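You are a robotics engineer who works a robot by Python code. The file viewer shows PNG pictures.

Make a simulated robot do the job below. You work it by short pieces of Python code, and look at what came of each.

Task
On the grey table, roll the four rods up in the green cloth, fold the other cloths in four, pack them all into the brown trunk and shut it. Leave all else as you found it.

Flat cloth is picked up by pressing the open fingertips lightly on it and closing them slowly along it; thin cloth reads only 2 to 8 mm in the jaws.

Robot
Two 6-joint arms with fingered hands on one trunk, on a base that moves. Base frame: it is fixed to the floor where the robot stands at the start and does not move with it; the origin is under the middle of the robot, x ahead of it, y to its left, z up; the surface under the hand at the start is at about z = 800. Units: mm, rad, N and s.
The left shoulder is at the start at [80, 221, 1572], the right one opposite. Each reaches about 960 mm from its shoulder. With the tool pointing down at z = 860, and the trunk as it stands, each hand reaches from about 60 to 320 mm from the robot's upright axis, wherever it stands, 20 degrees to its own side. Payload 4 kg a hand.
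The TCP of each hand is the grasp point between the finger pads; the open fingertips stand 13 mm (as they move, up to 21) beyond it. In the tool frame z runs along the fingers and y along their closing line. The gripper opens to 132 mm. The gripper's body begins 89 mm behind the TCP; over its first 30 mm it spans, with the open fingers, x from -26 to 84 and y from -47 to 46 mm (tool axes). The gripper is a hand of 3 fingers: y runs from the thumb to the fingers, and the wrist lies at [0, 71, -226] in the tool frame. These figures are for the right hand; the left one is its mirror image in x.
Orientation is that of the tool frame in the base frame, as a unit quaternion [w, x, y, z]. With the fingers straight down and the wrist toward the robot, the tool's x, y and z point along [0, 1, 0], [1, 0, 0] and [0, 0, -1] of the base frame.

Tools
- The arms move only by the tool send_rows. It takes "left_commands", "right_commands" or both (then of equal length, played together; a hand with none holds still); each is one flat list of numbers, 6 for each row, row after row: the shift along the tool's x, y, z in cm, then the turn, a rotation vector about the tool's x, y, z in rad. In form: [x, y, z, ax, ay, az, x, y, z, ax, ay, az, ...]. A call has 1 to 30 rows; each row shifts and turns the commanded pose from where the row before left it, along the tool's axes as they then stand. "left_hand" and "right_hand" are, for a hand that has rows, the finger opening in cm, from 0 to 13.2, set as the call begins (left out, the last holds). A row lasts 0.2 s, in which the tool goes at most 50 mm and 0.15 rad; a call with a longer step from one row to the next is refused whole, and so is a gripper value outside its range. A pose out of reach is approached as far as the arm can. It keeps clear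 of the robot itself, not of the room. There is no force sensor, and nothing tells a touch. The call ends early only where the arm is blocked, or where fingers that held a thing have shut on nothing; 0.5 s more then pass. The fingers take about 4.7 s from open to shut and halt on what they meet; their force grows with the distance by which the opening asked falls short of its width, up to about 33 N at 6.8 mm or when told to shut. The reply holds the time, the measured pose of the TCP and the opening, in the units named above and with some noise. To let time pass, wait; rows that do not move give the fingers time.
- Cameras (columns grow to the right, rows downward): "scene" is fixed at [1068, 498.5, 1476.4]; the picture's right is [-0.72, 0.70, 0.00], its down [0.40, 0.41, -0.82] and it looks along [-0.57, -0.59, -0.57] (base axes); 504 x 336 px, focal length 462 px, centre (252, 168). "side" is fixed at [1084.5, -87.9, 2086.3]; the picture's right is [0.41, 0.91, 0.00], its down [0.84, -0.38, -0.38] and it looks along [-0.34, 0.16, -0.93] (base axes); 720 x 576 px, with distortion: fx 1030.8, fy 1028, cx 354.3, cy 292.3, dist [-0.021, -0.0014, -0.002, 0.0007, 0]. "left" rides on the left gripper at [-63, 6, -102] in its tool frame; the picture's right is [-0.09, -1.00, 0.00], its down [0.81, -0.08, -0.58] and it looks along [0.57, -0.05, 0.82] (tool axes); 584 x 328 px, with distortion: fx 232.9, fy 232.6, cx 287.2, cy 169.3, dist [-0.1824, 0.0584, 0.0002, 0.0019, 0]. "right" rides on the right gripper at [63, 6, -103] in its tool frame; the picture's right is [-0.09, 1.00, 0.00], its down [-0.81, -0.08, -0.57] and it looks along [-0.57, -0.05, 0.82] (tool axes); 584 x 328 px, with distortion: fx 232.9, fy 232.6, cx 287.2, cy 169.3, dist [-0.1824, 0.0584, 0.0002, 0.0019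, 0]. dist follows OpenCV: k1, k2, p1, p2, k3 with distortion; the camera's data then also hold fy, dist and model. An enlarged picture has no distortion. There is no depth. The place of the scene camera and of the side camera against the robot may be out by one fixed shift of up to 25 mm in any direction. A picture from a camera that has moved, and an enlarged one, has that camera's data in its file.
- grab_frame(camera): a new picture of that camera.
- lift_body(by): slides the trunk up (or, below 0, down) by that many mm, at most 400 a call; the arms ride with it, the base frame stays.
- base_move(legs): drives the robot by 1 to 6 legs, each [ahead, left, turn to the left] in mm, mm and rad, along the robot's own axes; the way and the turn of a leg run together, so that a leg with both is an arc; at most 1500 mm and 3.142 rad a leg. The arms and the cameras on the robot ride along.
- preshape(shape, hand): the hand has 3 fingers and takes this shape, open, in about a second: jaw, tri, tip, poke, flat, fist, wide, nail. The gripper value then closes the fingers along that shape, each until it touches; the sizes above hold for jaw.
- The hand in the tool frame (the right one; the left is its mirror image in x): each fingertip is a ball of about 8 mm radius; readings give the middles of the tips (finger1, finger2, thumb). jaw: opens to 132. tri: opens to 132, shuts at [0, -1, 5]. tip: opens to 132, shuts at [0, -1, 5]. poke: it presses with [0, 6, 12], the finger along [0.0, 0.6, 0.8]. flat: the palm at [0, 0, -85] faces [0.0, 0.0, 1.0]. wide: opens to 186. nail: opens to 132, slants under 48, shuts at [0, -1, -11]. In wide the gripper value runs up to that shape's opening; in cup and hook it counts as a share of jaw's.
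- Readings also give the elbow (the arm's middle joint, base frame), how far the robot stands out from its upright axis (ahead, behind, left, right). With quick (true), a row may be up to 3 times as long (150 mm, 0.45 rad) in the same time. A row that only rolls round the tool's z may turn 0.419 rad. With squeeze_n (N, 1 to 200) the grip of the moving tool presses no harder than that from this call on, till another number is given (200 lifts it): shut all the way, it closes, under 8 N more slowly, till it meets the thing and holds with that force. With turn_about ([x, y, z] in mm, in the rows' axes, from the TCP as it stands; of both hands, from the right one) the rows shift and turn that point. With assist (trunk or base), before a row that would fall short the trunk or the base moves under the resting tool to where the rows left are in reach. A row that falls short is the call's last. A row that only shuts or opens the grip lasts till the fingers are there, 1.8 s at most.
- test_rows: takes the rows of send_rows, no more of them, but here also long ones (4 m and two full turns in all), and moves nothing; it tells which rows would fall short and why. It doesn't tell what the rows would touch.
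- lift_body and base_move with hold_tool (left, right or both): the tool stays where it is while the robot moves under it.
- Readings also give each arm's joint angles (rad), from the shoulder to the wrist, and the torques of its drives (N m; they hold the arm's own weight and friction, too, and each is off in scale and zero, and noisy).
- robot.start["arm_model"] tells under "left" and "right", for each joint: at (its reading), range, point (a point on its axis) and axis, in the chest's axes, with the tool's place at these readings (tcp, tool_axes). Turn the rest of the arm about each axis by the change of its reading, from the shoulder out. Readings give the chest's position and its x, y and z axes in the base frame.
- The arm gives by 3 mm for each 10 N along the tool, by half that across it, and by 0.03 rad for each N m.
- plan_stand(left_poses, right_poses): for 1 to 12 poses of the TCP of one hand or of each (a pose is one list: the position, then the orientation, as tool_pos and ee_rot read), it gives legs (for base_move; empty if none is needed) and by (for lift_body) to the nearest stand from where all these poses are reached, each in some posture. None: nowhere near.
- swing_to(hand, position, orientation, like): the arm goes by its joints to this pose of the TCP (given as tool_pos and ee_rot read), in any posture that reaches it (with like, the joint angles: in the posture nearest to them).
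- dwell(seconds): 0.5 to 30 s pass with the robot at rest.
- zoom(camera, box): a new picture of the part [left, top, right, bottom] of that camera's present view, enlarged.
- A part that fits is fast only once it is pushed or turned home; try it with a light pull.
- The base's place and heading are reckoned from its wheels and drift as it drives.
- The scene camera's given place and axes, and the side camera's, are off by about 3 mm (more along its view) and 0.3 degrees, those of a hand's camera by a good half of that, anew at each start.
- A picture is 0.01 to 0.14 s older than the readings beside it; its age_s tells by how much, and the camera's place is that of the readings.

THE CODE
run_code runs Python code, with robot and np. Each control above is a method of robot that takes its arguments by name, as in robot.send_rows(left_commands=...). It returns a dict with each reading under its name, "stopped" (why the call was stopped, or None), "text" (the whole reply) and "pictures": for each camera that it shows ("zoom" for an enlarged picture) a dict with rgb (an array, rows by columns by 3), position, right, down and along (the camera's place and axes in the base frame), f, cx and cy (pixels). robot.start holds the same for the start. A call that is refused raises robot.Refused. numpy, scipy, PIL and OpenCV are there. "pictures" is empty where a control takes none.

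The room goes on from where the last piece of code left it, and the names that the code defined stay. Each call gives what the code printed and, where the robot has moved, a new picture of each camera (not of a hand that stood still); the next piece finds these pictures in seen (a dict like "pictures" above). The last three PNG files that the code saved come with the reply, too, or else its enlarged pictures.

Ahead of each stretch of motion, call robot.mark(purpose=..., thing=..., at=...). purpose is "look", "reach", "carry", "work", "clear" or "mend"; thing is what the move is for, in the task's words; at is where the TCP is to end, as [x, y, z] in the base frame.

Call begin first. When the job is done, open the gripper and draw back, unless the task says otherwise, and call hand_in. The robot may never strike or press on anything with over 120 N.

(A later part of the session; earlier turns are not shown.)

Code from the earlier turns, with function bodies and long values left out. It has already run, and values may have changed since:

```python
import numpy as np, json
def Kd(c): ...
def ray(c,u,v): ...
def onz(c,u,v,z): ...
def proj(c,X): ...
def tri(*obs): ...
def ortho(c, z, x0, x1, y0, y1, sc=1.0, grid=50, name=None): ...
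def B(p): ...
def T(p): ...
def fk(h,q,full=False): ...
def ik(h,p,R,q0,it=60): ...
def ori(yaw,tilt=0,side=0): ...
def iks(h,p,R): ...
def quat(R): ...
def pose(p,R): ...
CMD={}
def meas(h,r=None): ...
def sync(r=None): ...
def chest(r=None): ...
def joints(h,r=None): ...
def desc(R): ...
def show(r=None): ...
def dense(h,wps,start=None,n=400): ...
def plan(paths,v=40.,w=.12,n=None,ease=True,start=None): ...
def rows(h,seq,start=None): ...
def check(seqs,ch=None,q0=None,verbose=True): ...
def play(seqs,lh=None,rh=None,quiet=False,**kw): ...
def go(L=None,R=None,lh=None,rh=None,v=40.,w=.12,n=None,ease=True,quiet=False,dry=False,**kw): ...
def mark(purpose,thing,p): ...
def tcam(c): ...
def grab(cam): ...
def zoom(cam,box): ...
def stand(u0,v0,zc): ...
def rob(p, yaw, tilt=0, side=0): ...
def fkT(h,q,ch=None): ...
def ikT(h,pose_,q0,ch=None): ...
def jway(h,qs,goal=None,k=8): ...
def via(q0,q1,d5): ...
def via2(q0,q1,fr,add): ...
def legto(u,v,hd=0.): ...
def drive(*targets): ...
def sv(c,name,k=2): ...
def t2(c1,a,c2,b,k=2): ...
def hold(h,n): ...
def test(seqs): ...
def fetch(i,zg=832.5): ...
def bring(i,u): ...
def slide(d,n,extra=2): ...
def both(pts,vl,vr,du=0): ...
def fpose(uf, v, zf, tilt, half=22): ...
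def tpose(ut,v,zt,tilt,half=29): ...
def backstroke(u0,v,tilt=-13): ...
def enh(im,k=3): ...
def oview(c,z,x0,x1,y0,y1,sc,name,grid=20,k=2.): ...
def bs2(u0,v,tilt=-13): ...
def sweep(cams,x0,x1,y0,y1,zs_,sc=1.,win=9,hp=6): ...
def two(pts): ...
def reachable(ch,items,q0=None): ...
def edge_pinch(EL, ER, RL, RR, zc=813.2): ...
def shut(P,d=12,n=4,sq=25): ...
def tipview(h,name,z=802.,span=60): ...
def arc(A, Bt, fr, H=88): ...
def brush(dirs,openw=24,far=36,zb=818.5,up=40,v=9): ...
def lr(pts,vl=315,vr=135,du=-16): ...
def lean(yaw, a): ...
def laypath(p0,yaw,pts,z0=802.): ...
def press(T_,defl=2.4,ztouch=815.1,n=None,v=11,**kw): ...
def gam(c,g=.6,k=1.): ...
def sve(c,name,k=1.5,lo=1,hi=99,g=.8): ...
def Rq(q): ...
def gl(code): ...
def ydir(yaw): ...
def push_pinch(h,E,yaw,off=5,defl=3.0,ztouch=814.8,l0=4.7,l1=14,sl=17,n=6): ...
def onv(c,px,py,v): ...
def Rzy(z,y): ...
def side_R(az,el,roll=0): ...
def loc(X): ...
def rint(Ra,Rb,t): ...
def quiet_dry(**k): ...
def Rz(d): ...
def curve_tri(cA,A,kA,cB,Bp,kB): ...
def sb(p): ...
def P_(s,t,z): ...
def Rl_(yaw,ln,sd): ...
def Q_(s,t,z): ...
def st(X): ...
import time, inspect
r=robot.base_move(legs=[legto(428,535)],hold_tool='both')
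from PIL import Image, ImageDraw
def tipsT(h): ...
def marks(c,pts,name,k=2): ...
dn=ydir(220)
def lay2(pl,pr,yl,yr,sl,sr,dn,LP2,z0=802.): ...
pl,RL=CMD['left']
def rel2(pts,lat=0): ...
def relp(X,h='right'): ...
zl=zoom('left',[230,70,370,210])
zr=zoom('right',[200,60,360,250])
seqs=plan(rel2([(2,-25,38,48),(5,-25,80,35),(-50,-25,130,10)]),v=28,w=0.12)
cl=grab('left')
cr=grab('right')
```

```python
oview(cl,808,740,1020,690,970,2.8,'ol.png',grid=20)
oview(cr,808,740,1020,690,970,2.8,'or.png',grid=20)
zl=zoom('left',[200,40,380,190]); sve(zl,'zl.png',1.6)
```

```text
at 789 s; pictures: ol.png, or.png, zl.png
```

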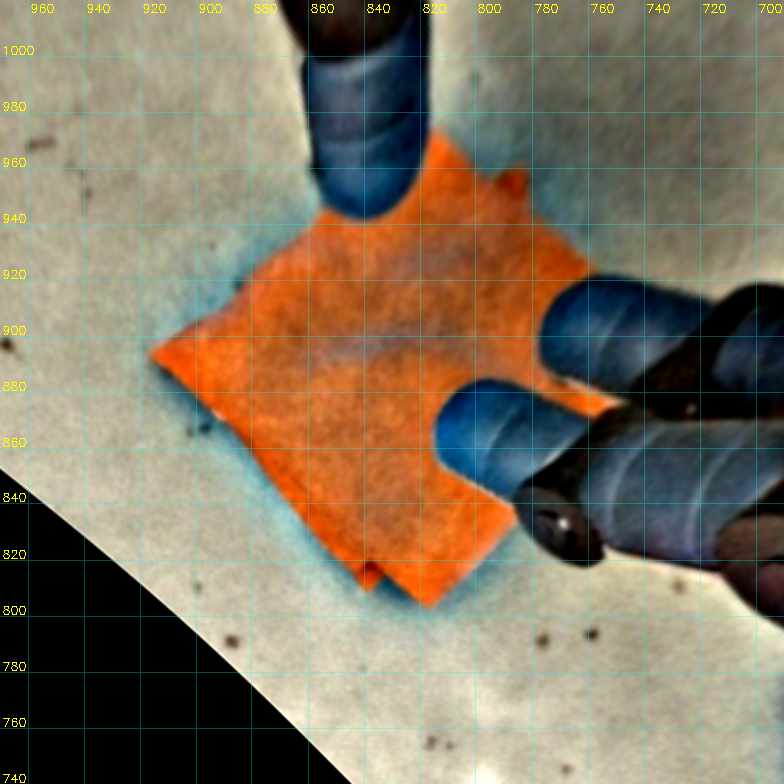

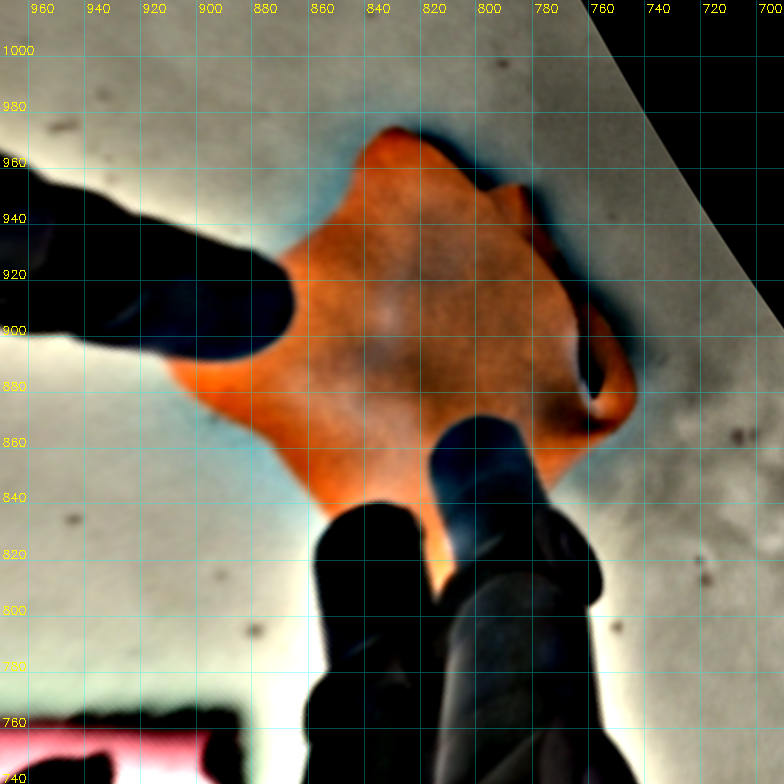

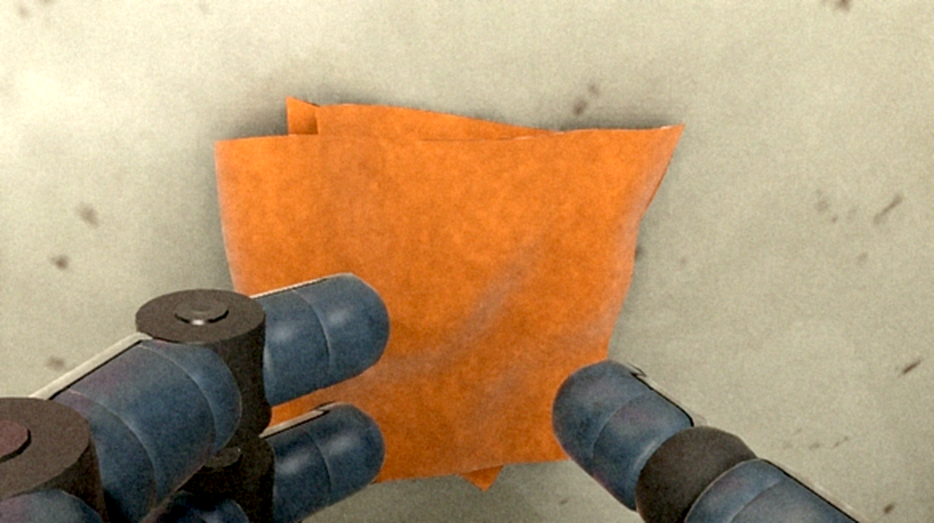

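```python
mark('reach','purple cloth',[985,620,920])
seqs=plan({'left':[([900,745,950],Rl_(205,4,-2)),([975,625,925],Rl_(185,0,0))],'right':[([930,600,950],Rl_(200,4,2)),([985,420,925],Rl_(178,0,0))]},v=42,w=0.12)
check(seqs)
if test(seqs): play(seqs)
cl=grab('left'); cr=grab('right')
sv(cl,'left.png',2); sv(cr,'right.png',2)
```

```text
left 11 rows; ik err 0.0 margins [1.53 0.94 0.1  2.44 0.36 0.19] max dq 0.08 end [-0.34  0.24  1.97 -0.27 -1.56 -2.81]
right 11 rows; ik err 0.0 margins [0.99 1.38 0.54 2.68 0.46 0.09] max dq 0.08 end [-0.26  0.23  1.97 -0.18 -1.53 -2.91]
every row is in reach
t 791.4 stopped None
  left [975.1 622.6 924.6] yaw -175 tilt 0 side -0 err [ 0.1 -2.4 -0.4] open 26.5 tips [[-12.4, 21.3, 4.6], [11.9, 21.9, 4.8], [-0.3, -21.7, 4.3]] q [-0.34  0.22  1.99 -0.27 -1.56 -2.8 ]
  right [983.7 417.6 925.8] yaw 178 tilt 0 side 0 err [-1.3 -2.4  0.8] open 26.5 tips [[11.9, 21.6, 5.3], [-12.0, 22.1, 4.8], [-0.1, -22.0, 3.5]] q [-0.26  0.22  2.   -0.18 -1.54 -2.91]
at 791 s; pictures: scene, right, left, side, left.png, right.png
```

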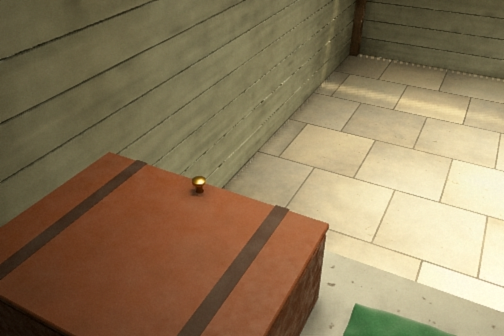

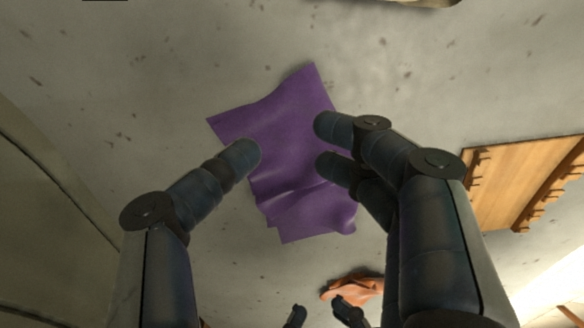

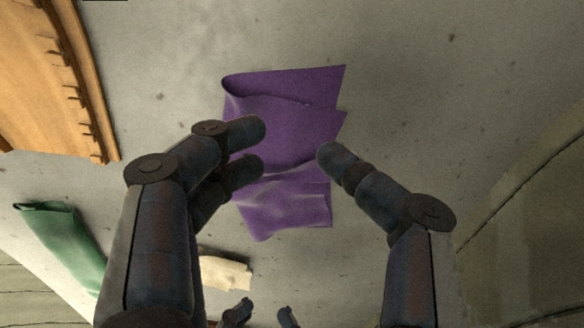

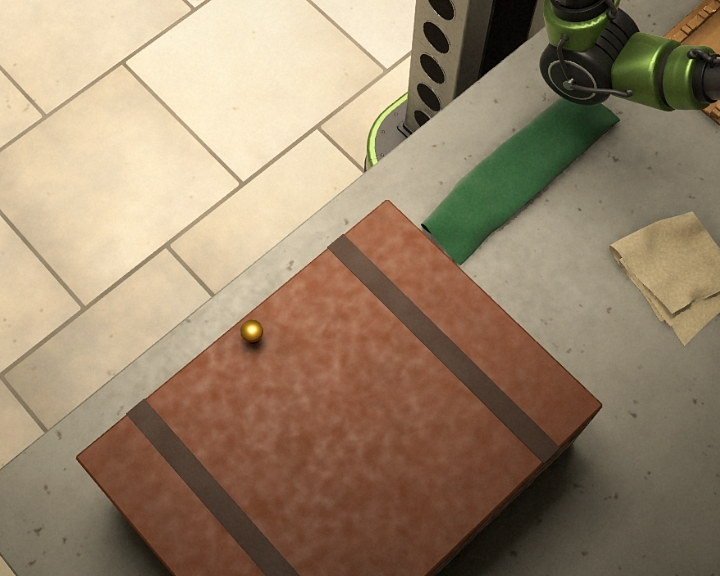

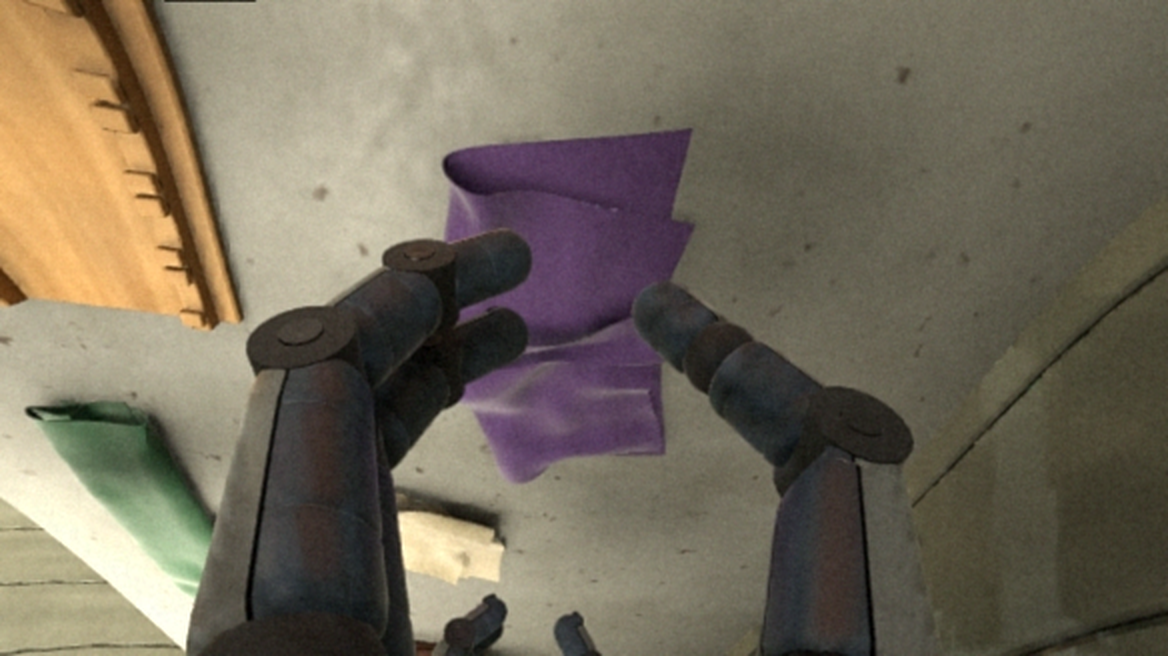

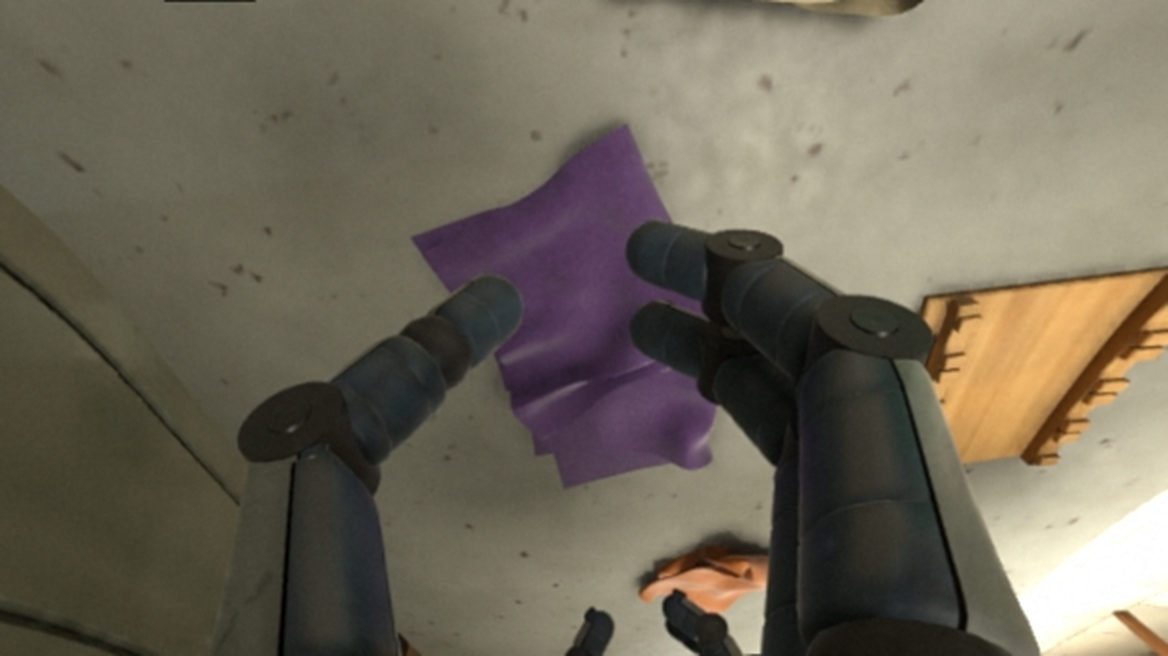

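```python
oview(cl,803,840,1120,350,690,2.6,'ol.png',grid=20)
oview(cr,803,840,1120,350,690,2.6,'or.png',grid=20)
zl=zoom('left',[200,50,380,250]); sve(zl,'zl.png',1.6)
```

```text
at 791 s; pictures: ol.png, or.png, zl.png
```

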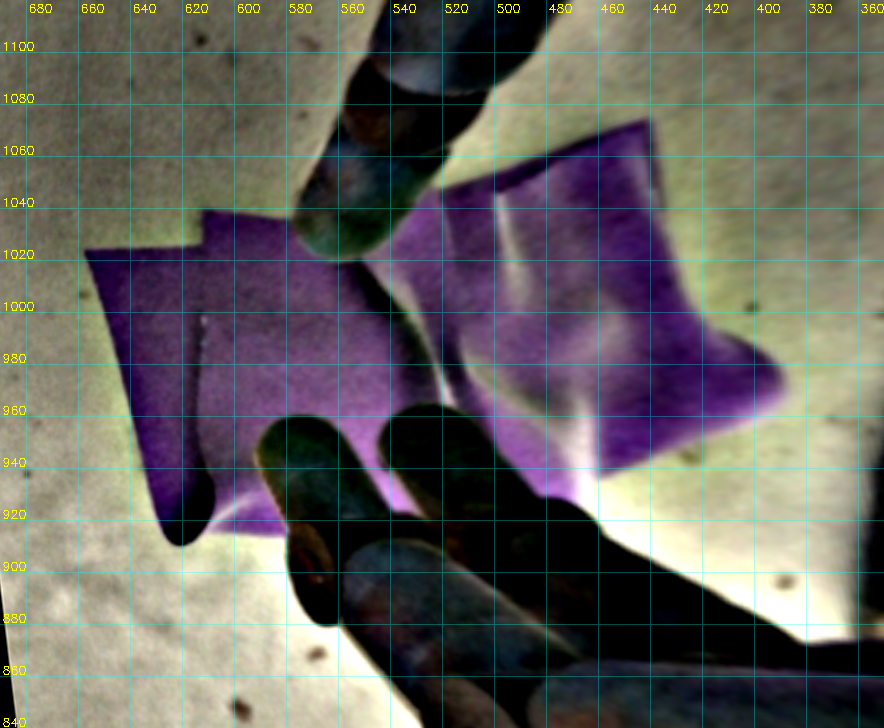

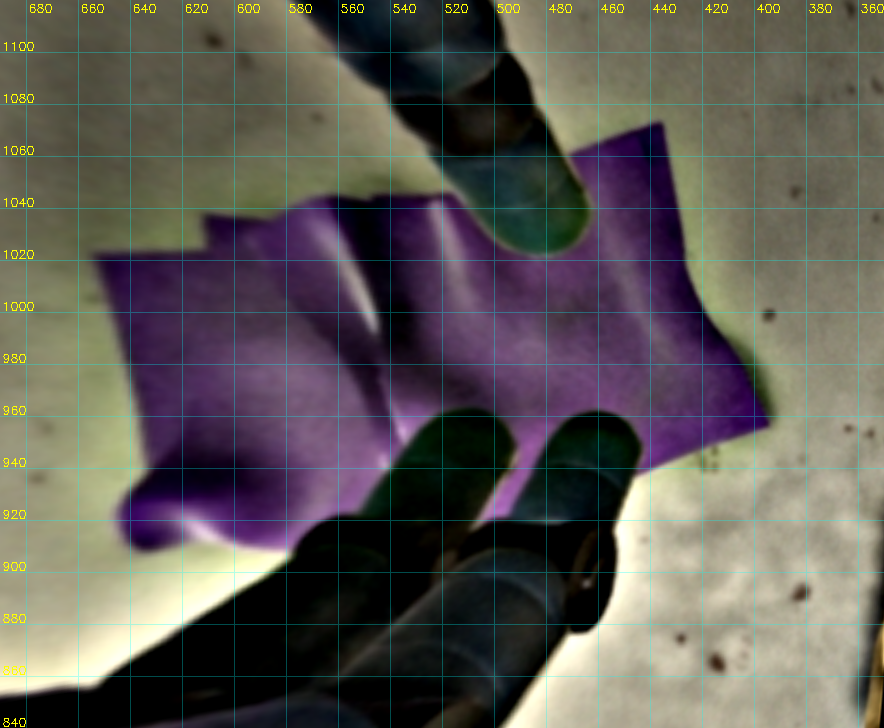

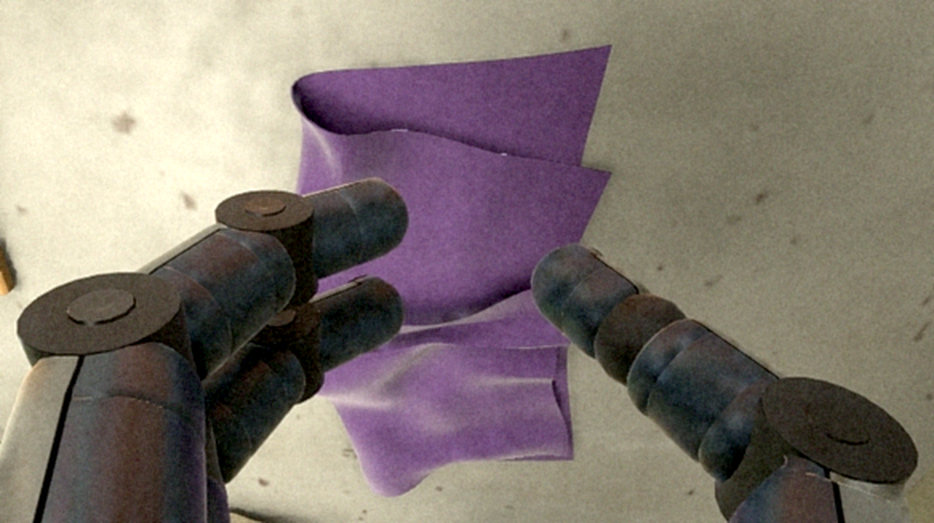

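```python
zr=zoom('right',[190,50,380,250]); sve(zr,'zr.png',1.6)
zr2=zoom('right',[195,90,275,160]); sve(zr2,'zr2.png',1.4)
zl2=zoom('left',[270,150,350,240]); sve(zl2,'zl2.png',1.4)
```

```text
at 791 s; pictures: zr.png, zr2.png, zl2.png
```

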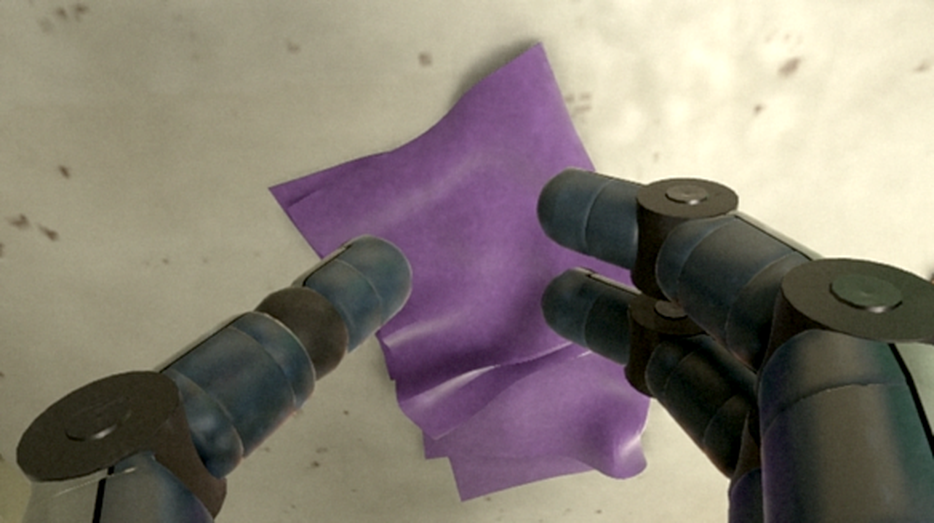

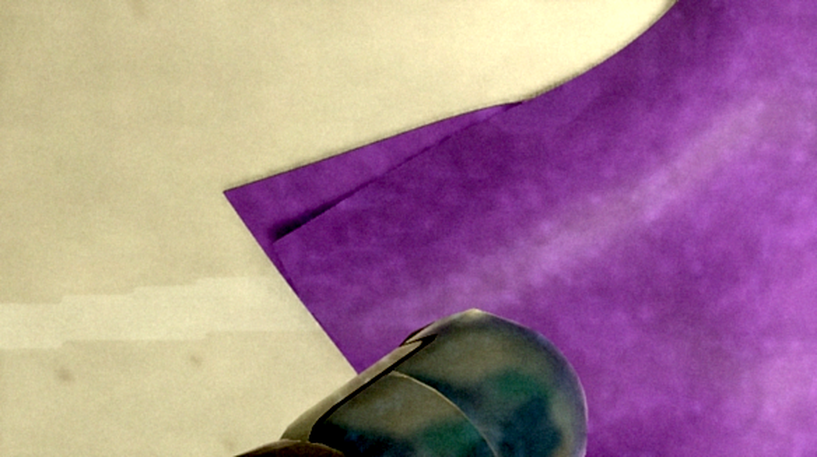

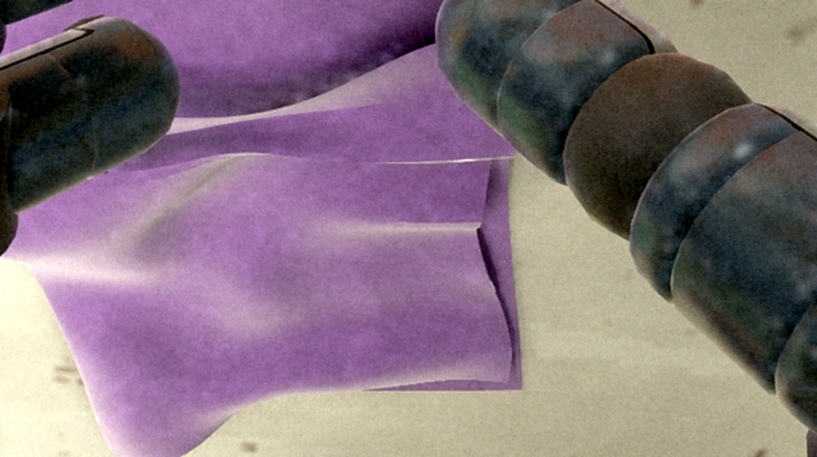

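```python
def wps_roll(p0,p1,y0,y1,s0,s1,n):
    out=[]
    for i in range(1,n+1):
        f=i/n; f2=f*f*(3-2*f)
        out.append((np.array(p0)*(1-f2)+np.array(p1)*f2, Rl_(y0+(y1-y0)*(0.5*f+0.5*f2),0,s0+(s1-s0)*f2)))
    return out
pC=np.array([1049.,464.]); pE=np.array([962.,439.])
print(type(seqs),type(seqs['left']),type(seqs['left'][0]),len(seqs['left']))
for sl,sr in [(-4,6),(-6,10),(-8,14),(-10,18)]:
    L_=wps_roll(CMD['left'][0],np.r_[pC,870],185,470,0,sl,17)+[(np.r_[pC,840],Rl_(110,0,sl)),(np.r_[pC,814],Rl_(110,0,sl))]
    R__=wps_roll(CMD['right'][0],np.r_[pE,870],178,110,0,sr,17)+[(np.r_[pE,840],Rl_(110,0,sr)),(np.r_[pE,814],Rl_(110,0,sr))]
    seqs={'left':L_,'right':R__}
    print(sl,sr); 
    try:
        check(seqs); print(test(seqs))
    except Exception as e: print('ERR',e)
```

```text
<class 'dict'> <class 'list'> <class 'tuple'> 11
-4 6
left 19 rows; ik err 183.5 margins [1.39 1.37 0.61 2.07 0.   0.35] max dq 0.58 end [-0.39  0.56  1.12  0.57 -1.26  2.28]
right 19 rows; ik err 0.0 margins [1.45 1.35 0.59 2.12 0.12 0.13] max dq 0.09 end [-0.42  0.19  1.68 -0.72 -1.77 -1.65]
left hand would fall short: row 5, 6, 7, 8, 9, 10, 11, 12, 13, 14, 15, 16, 17, 18, 19 (row 5: joint 5 at its end (1 is at the shoulder); short by 4.0 mm and 0.105 rad; another posture of the arm reaches the last pose; with assist the robot looks for a place from which the rows are in reach)
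right hand would fall short: row 11, 12, 13, 14, 15 (row 11: the arm would meet the other arm; short by 6.0 mm and 0.105 rad; another posture of the arm reaches the last pose; with assist the robot looks for a place from which the rows are in reach)
False
-6 10
left 19 rows; ik err 183.4 margins [1.39 1.36 0.61 2.07 0.   0.35] max dq 0.58 end [-0.38  0.58  1.09  0.59 -1.28  2.28]
right 19 rows; ik err 0.0 margins [1.44 1.3  0.59 2.12 0.17 0.13] max dq 0.09 end [-0.42  0.15  1.73 -0.72 -1.72 -1.6 ]
left hand would fall short: row 5, 6, 7, 8, 9, 10, 11, 12, 13, 14, 15, 16, 17, 18, 19 (row 5: joint 5 at its end (1 is at the shoulder); short by 4.0 mm and 0.105 rad; another posture of the arm reaches the last pose; with assist the robot looks for a place from which the rows are in reach)
right hand would fall short: row 13, 14 (row 13: the arm would meet the other arm; short by 4.0 mm and 0.07 rad; another posture of the arm reaches the last pose; with assist the robot looks for a place from which the rows are in reach)
False
-8 14
left 19 rows; ik err 183.1 margins [1.38 1.34 0.61 2.07 0.   0.35] max dq 0.58 end [-0.38  0.6   1.05  0.61 -1.29  2.28]
right 19 rows; ik err 0.0 margins [1.44 1.26 0.59 2.13 0.22 0.13] max dq 0.09 end [-0.43  0.11  1.77 -0.72 -1.67 -1.56]
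left hand would fall short: row 5, 6, 7, 8, 9, 10, 11, 12, 13, 14, 15, 16, 17, 18, 19 (row 5: joint 5 at its end (1 is at the shoulder); short by 4.0 mm and 0.105 rad; another posture of the arm reaches the last pose; with assist the robot looks for a place from which the rows are in reach)
False
-10 18
left 19 rows; ik err 182.8 margins [1.38 1.33 0.61 2.07 0.   0.35] max dq 0.58 end [-0.37  0.62  1.01  0.64 -1.3   2.28]
right 19 rows; ik err 0.0 margins [1.44 1.22 0.59 2.13 0.27 0.13] max dq 0.10 end [-0.43  0.07  1.81 -0.72 -1.62 -1.51]
left hand would fall short: row 5, 6, 7, 8, 9, 10, 11, 12, 13, 14, 15, 16, 17, 18, 19 (row 5: joint 5 at its end (1 is at the shoulder); short by 4.0 mm and 0.105 rad; another posture of the arm reaches the last pose; with assist the robot looks for a place from which the rows are in reach)
False
at 791 s; pictures: scene, side
```

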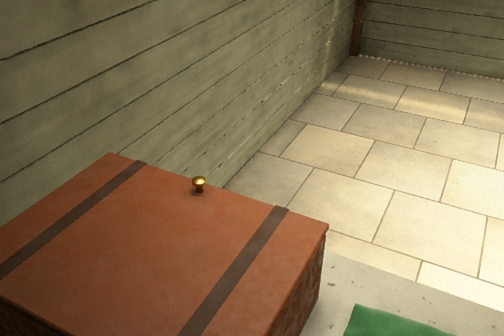

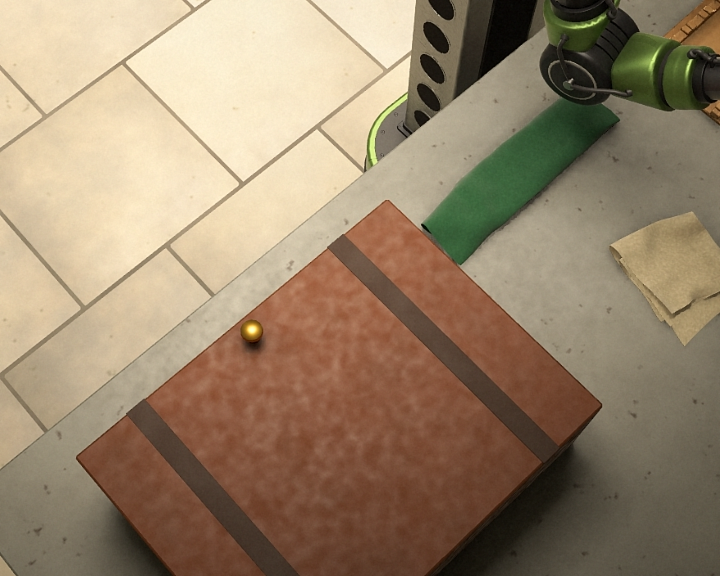

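```python
import types
fs=[(k,str(inspect.signature(v))) for k,v in list(globals().items()) if isinstance(v,types.FunctionType) and v.__module__==go.__module__]
for k,s_ in fs: print(k,s_)
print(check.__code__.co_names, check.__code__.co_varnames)
print(np.round(joints('left'),2))
```

```text
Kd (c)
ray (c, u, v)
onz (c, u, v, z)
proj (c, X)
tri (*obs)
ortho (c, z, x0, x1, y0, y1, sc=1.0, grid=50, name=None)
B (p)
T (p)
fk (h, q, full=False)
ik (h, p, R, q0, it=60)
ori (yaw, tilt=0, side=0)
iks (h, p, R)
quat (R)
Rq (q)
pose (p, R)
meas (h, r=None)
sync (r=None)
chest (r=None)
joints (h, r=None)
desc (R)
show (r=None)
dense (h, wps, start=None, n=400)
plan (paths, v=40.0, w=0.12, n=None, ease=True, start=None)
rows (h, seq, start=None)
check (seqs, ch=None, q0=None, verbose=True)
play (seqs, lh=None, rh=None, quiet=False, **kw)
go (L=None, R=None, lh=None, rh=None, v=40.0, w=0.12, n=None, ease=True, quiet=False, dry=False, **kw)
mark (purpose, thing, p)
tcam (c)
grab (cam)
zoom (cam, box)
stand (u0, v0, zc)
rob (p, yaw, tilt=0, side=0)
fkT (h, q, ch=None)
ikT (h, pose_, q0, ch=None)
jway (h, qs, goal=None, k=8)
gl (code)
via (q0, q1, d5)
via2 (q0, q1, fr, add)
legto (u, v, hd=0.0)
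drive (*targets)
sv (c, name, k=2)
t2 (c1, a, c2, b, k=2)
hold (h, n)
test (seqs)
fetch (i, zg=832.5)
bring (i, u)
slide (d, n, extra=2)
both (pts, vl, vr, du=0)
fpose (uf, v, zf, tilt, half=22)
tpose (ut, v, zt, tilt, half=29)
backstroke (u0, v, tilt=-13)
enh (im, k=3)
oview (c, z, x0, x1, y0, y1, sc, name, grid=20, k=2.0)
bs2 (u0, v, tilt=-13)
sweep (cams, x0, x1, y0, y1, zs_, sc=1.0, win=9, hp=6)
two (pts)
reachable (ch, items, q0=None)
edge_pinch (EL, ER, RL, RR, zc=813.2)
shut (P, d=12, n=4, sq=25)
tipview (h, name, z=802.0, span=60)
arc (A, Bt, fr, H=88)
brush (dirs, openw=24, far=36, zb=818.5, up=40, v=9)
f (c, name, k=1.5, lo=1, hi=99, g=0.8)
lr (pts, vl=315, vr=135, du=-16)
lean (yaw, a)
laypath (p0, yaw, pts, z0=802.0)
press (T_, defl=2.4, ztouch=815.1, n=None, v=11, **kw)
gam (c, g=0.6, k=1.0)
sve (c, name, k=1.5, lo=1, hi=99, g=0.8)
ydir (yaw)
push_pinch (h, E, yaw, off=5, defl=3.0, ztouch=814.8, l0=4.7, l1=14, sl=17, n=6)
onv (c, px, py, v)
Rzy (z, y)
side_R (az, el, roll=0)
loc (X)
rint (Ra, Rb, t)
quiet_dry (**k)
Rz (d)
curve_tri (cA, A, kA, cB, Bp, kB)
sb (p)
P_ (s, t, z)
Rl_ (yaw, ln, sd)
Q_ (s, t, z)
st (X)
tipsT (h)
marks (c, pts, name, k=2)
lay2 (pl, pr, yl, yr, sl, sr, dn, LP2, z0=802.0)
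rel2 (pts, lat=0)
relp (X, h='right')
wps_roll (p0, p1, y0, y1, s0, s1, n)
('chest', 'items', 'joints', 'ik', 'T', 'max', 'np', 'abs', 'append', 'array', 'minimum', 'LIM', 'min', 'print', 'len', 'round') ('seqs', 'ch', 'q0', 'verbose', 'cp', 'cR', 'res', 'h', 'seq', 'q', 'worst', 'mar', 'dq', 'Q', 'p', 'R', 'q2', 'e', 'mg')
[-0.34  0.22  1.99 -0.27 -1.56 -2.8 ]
at 791 s; pictures: none, as the robot has not moved
```

```python
q0=np.array(joints('left'))
print(fkT('left',q0))
for sl,sr in [(-4,6),(-6,10),(-8,14)]:
    res=ikT('left',(np.r_[pC,905],Rl_(110,0,sl)),np.array([-0.38,0.58,1.09,0.59,-1.28,2.28]))
    q1=res[0] if isinstance(res,tuple) else res
    print(np.round(q1,2))
    L_=[]
    for f_ in np.linspace(0,1,15)[1:]:
        q_=q0*(1-f_)+q1*f_
        L_.append(fkT('left',q_))
    print([np.round(x[0]).tolist() for x in L_[::2]])
    R__=[CMD['right']]*14+wps_roll(CMD['right'][0],np.r_[pE,880],178,110,0,sr,8)+[(np.r_[pE,845],Rl_(110,0,sr)),(np.r_[pE,814],Rl_(110,0,sr))]
    L_=L_+[(np.r_[pC,905-25*i/8],Rl_(110,0,sl)) for i in range(1,9)]+[(np.r_[pC,845],Rl_(110,0,sl)),(np.r_[pC,814],Rl_(110,0,sl))]
    seqs={'left':L_,'right':R__}
    check(seqs); print(sl,sr,test(seqs))
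```

```text
(array([970.22202192, 623.3708957 , 926.31079568]), array([[ 8.81084545e-02, -9.96110221e-01,  3.94150660e-03],
       [-9.96103456e-01, -8.81109116e-02,  1.47458245e-06],
       [ 3.68111029e-04, -3.93349999e-03, -1.00000687e+00]]))
[-0.39  0.6   1.33  0.54 -1.47  2.41]
[[982.0, 574.0, 927.0], [1024.0, 493.0, 953.0], [1082.0, 458.0, 989.0], [1136.0, 465.0, 1002.0], [1161.0, 493.0, 980.0], [1140.0, 507.0, 937.0], [1083.0, 488.0, 906.0]]
left 24 rows; ik err 0.0 margins [1.47 1.4  0.62 2.3  0.45 0.57] max dq 0.37 end [-0.39  0.56  1.12  0.57 -1.26  2.28]
right 24 rows; ik err 0.0 margins [1.45 1.35 0.59 2.11 0.1  0.1 ] max dq 0.18 end [-0.42  0.19  1.68 -0.72 -1.77 -1.65]
every row is in reach
-4 6 True
[-0.38  0.62  1.3   0.56 -1.48  2.42]
[[982.0, 573.0, 926.0], [1025.0, 493.0, 952.0], [1084.0, 457.0, 987.0], [1138.0, 465.0, 1000.0], [1163.0, 493.0, 976.0], [1141.0, 507.0, 933.0], [1083.0, 488.0, 904.0]]
left 24 rows; ik err 0.0 margins [1.48 1.4  0.62 2.27 0.45 0.57] max dq 0.37 end [-0.38  0.58  1.09  0.59 -1.28  2.28]
right 24 rows; ik err 0.0 margins [1.44 1.3  0.59 2.12 0.15 0.1 ] max dq 0.19 end [-0.42  0.15  1.73 -0.72 -1.72 -1.6 ]
every row is in reach
-6 10 True
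[-0.38  0.63  1.27  0.59 -1.49  2.42]
[[982.0, 573.0, 926.0], [1025.0, 493.0, 952.0], [1085.0, 457.0, 986.0], [1141.0, 465.0, 997.0], [1165.0, 493.0, 973.0], [1142.0, 507.0, 930.0], [1083.0, 487.0, 903.0]]
left 24 rows; ik err 0.0 margins [1.49 1.4  0.62 2.25 0.45 0.57] max dq 0.37 end [-0.38  0.6   1.05  0.61 -1.29  2.28]
right 24 rows; ik err 0.0 margins [1.44 1.26 0.59 2.12 0.2  0.1 ] max dq 0.20 end [-0.43  0.11  1.77 -0.72 -1.67 -1.56]
every row is in reach
-8 14 True
at 791 s; pictures: scene, side
```

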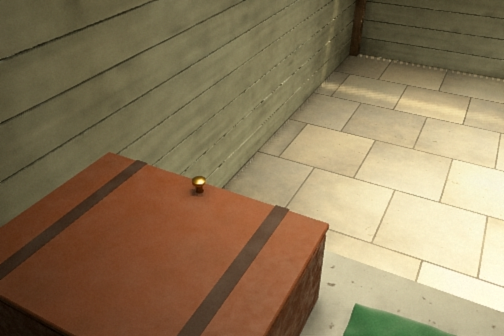

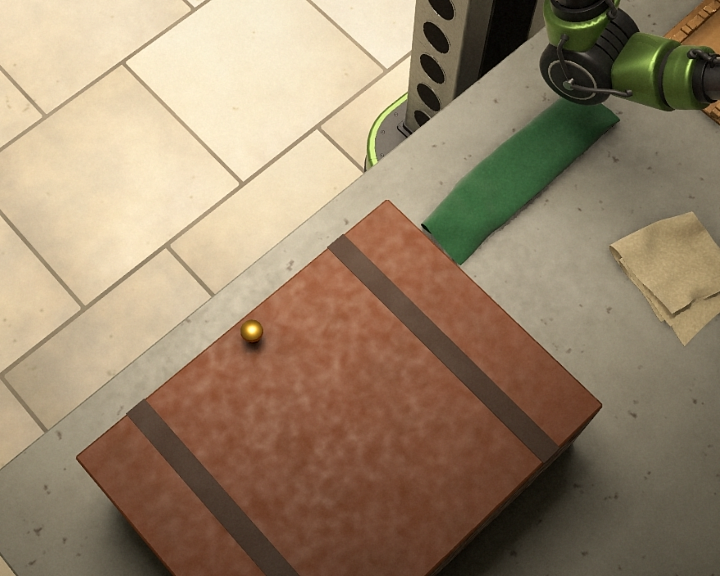

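```python
def frame(O,az):
    dn_=np.array([np.cos(np.radians(az)),np.sin(np.radians(az)),0]); lf_=np.array([dn_[1],-dn_[0],0])
    return np.r_[O,0.],dn_,lf_
O_,dn_,lf_=frame((1030,470),145)
print(lf_)
def pair(s,z,yl=143,yr=145,ln=0,hw=45,lat=0,sl=-4,sr=6):
    m_=O_+s*dn_+lat*lf_+[0,0,z]
    return (m_+hw*lf_,Rl_(yl,ln,sl)),(m_-hw*lf_,Rl_(yr,ln,sr))
st0={'left':(np.r_[pC,814],Rl_(110,0,-4)),'right':(np.r_[pE,814],Rl_(110,0,6))}
up=[((np.r_[pC+[-14,38],900],Rl_(112,0,-4)),(np.r_[pE+[-14,38],900],Rl_(112,0,6))),pair(45,1000,130,130,5),pair(10,1065,ln=10),pair(-50,1044,ln=10),pair(-30,1024,ln=10),pair(25,997,ln=10),pair(90,957,ln=8),pair(158,912,ln=4),pair(120,902),pair(80,878),pair(45,852),pair(15,821)]
seqs=plan({'left':[x[0] for x in up],'right':[x[1] for x in up]},v=40,start=st0)
print(len(seqs['left']))
rr=check(seqs,q0={'left':np.array([-0.39,0.56,1.12,0.57,-1.26,2.28]),'right':np.array([-0.42,0.19,1.68,-0.72,-1.77,-1.65])})
for h in ('left','right'):
    Q=rr[h]; print(h, np.round(np.array(Q)[::2],2) if not isinstance(Q,(tuple,dict)) else Q)
```

```text
[0.57357644 0.81915204 0.        ]
22
left 22 rows; ik err 0.0 margins [1.48 1.27 0.47 2.3  0.38 0.01] max dq 0.17 end [-0.36  0.4   1.4   0.26 -1.15  2.86]
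right 22 rows; ik err 0.0 margins [1.18 1.25 0.45 2.05 0.04 0.48] max dq 0.16 end [-0.34  0.18  1.72 -0.51 -1.4  -2.19]
left [-0.36  1.4  -1.15]
right [-0.34  1.72 -1.4 ]
at 791 s; pictures: none, as the robot has not moved
```

```python
RL=Rl_(110,0,-4); RR=Rl_(110,0,6)
ps=pose(np.r_[pC,905],RL); print(np.round(ps,3))
mark('reach','purple cloth',np.r_[pC,815])
r=robot.swing_to(hand='left',position=list(map(float,ps[:3])),orientation=list(map(float,ps[3:])),like=[-0.39,0.6,1.33,0.54,-1.47,2.41]); sync(r); show()
```

```text
[ 8.54274e+02  7.65449e+02  9.05000e+02 -3.30000e-02 -3.25000e-01
  9.45000e-01 -1.10000e-02]
Traceback (most recent call last):
  File "code269", line 4, in <module>
    r=robot.swing_to(hand='left',position=list(map(float,ps[:3])),orientation=list(map(float,ps[3:])),like=[-0.39,0.6,1.33,0.54,-1.47,2.41]); sync(r); show()
Refused: like must be a list of 7 entries
at 791 s; pictures: none, as the robot has not moved
```

```python
q0=np.array(joints('left'))
res=ikT('left',(np.r_[pC,905],RL),np.array([-0.38,0.58,1.09,0.59,-1.28,2.28])); q1=res[0] if isinstance(res,tuple) else res
from scipy.spatial.transform import Rotation as Rot2
n=17
fs_=np.linspace(0,1,n+1)[1:]; fs_=0.55*fs_+0.45*(fs_*fs_*(3-2*fs_))
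off0=CMD['left'][0]-fkT('left',q0)[0]
L_=[]
for f_ in fs_:
    p_,R_=fkT('left',q0*(1-f_)+q1*f_); U_,_,V_=np.linalg.svd(R_); L_.append((p_+off0*(1-f_),U_@V_))
L_[-1]=(np.r_[pC,905],RL)
R__=[CMD['right']]*9+wps_roll(CMD['right'][0],np.r_[pE,895],178,110,0,6,8)
seqs={'left':L_,'right':R__}
check(seqs)
if test(seqs):
    play(seqs,lh=36,rh=40,quick=True)
cl=grab('left'); cr=grab('right')
sv(cl,'left.png',2); sv(cr,'right.png',2)
```

```text
left 17 rows; ik err 0.0 margins [1.47 1.4  0.61 2.32 0.46 0.39] max dq 0.38 end [-0.39  0.6   1.33  0.54 -1.47  2.41]
right 17 rows; ik err 0.0 margins [1.45 1.38 0.59 2.1  0.07 0.1 ] max dq 0.18 end [-0.42  0.26  1.84 -0.76 -1.93 -1.8 ]
every row is in reach
t 796.0 stopped None
  left [1049.8  462.1  904.2] yaw 110 tilt -4 side -1 err [ 0.8 -1.9 -0.8] open 35.5 tips [[-12.8, 26.6, 4.5], [11.8, 25.4, 5.5], [-0.1, -26.7, 3.8]] q [-0.4   0.59  1.35  0.53 -1.48  2.42]
  right [960.9 436.6 895.3] yaw 110 tilt 5 side 2 err [-1.1 -2.4  0.3] open 39.5 tips [[12.1, 28.0, 4.6], [-11.4, 28.4, 6.1], [-0.1, -29.8, 5.0]] q [-0.42  0.24  1.87 -0.77 -1.94 -1.81]
at 796 s; pictures: scene, right, left, side, left.png, right.png
```

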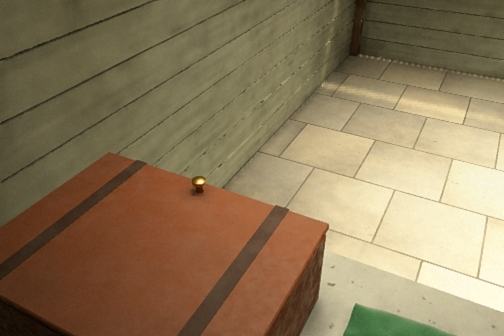

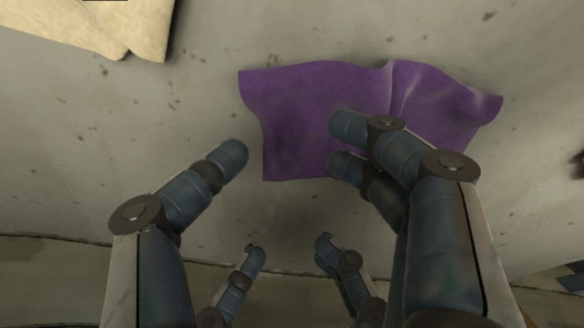

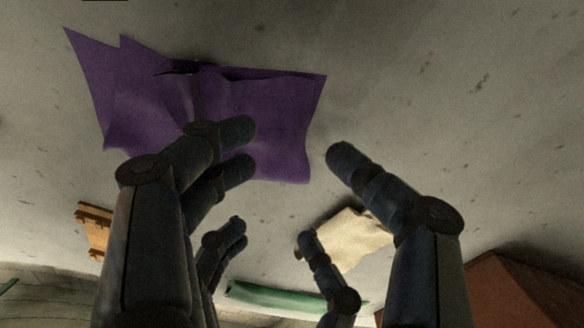

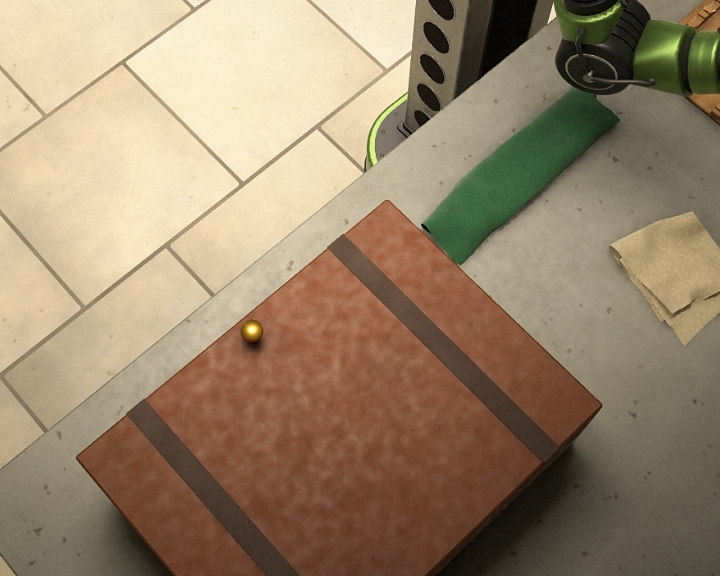

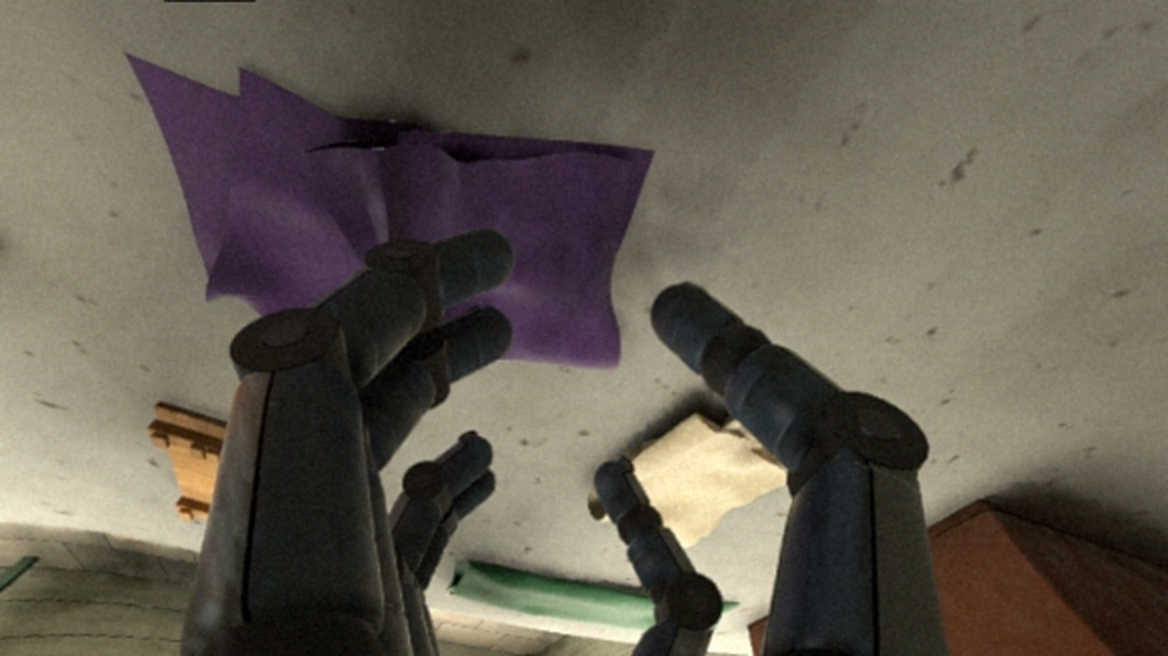

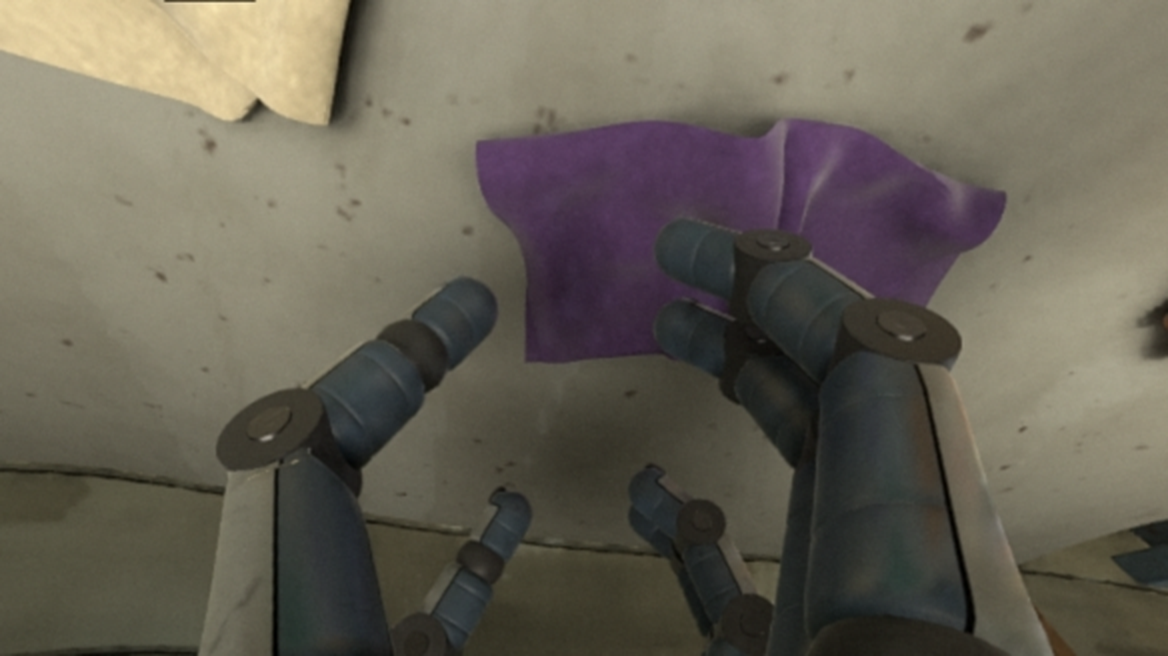

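```python
def tips_at(p,R,op,z=802.5):
    hs=op/2+8.5
    return [np.r_[(np.r_[p,815]+R@np.array(t_))[:2],z] for t_ in ([12,hs,5],[-12,hs,5],[0,-hs,4])]
zl=zoom('left',[230,50,350,150]); zr=zoom('right',[220,50,340,150])
def marks2(c,pts,name,k=1.5,g=0.7):
    sve(c,name,k,g=g); im=Image.open(name).convert('RGB'); d_=ImageDraw.Draw(im)
    for X in pts:
        q_=np.ravel(proj(c,np.array(X,float)))[:2]*k; d_.ellipse([q_[0]-4,q_[1]-4,q_[0]+4,q_[1]+4],outline=(0,255,255),width=2)
    im.save(name)
marks2(zl,tips_at(pC,RL,36),'zl.png'); marks2(zr,tips_at(pE,RR,40),'zr.png')
oview(cl,802.5,920,1100,380,560,4.4,'ol.png',grid=10)
```

```text
at 796 s; pictures: zl.png, zr.png, ol.png
```

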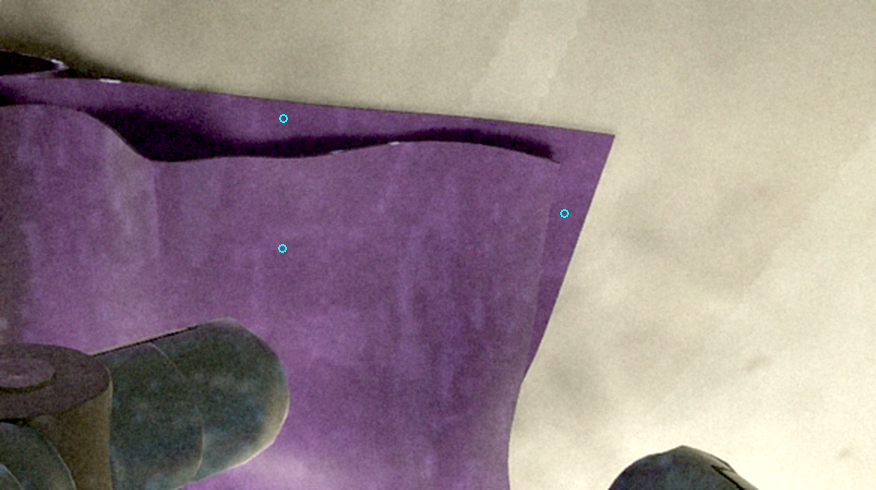

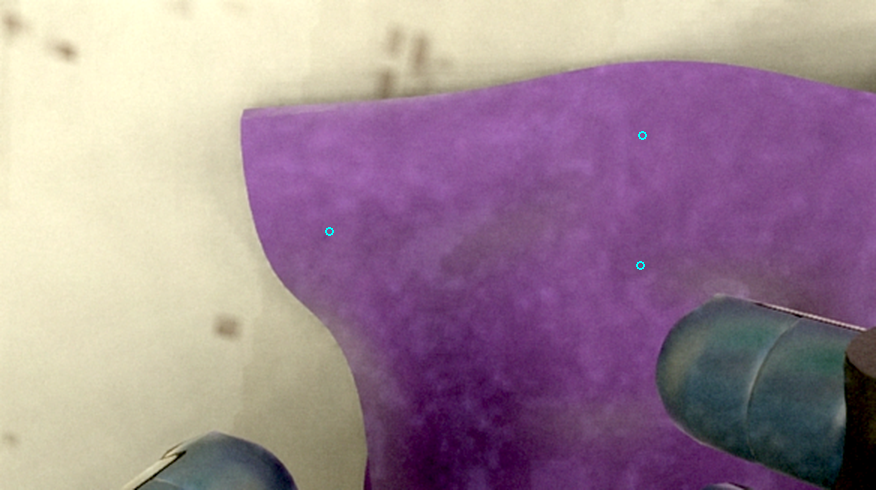

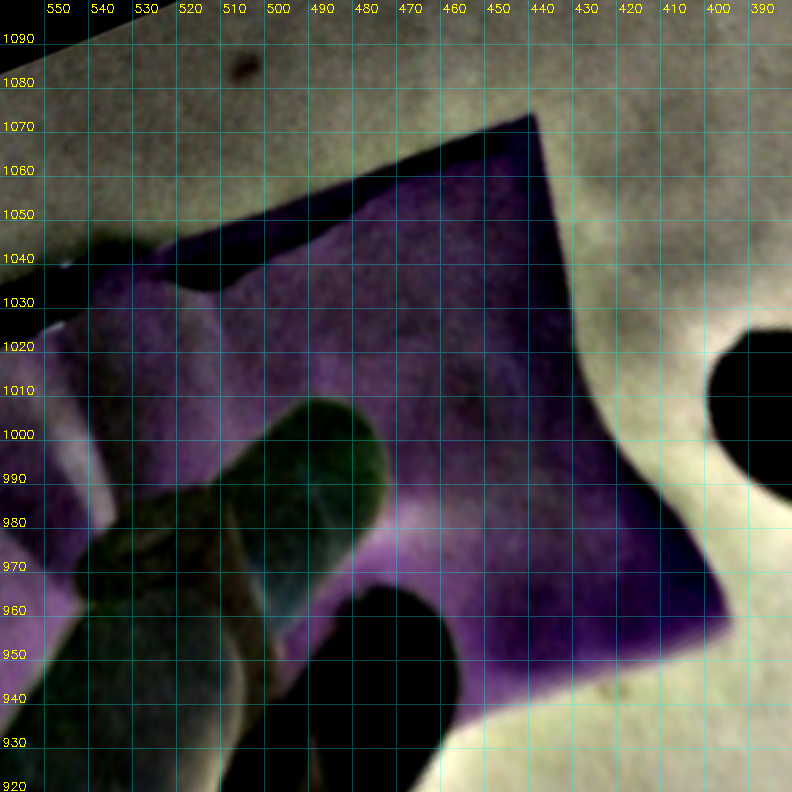

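```python
pC=np.array([1044.,473.]); pE=np.array([961.,439.])
RL=Rl_(110,-0.8,-4); RR=Rl_(110,-1,5)
seqs=plan({'left':[(np.r_[pC,832],RL)],'right':[(np.r_[pE,832],RR)]},v=24)
check(seqs)
assert test(seqs)
play(seqs,quiet=True)
press({'left':(pC[0],pC[1],RL),'right':(pE[0],pE[1],RR)},defl=2.1,ztouch=815.6)
show()
cl=grab('left'); cr=grab('right')
zl=zoom('left',[210,80,370,200]); sve(zl,'zl.png',1.5,g=0.7); zr=zoom('right',[210,80,370,200]); sve(zr,'zr.png',1.5,g=0.7)
```

```text
left 6 rows; ik err 0.0 margins [1.47 1.57 1.18 2.32 0.55 0.6 ] max dq 0.03 end [-0.39  0.54  1.21  0.55 -1.33  2.32]
right 6 rows; ik err 0.0 margins [1.45 1.36 0.73 2.1  0.08 1.21] max dq 0.03 end [-0.41  0.21  1.72 -0.71 -1.82 -1.69]
every row is in reach
left free [ 0.2 -1.1 -0.5] cmd z 814.0 meas [1044.4  472.7  815.7] give 2.2
right free [-1.4 -1.5  0.8] cmd z 812.7 meas [961.1 438.1 815.6] give 2.1
t 798.8 stopped None
  left [1044.4  472.7  815.7] yaw 110 tilt -4 side -1 err [ 0.6 -1.4  1.7] open 36.0 tips [[-12.8, 26.6, 4.5], [11.8, 25.4, 5.5], [-0.1, -26.7, 3.8]] q [-0.39  0.53  1.19  0.55 -1.3   2.3 ]
  right [961.1 438.1 815.6] yaw 110 tilt 4 side 3 err [-1.3 -2.4  2.9] open 39.8 tips [[12.1, 28.0, 4.6], [-11.4, 28.4, 6.1], [-0.1, -29.8, 5.0]] q [-0.42  0.19  1.7  -0.7  -1.79 -1.66]
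at 799 s; pictures: scene, right, left, side, zl.png, zr.png
```

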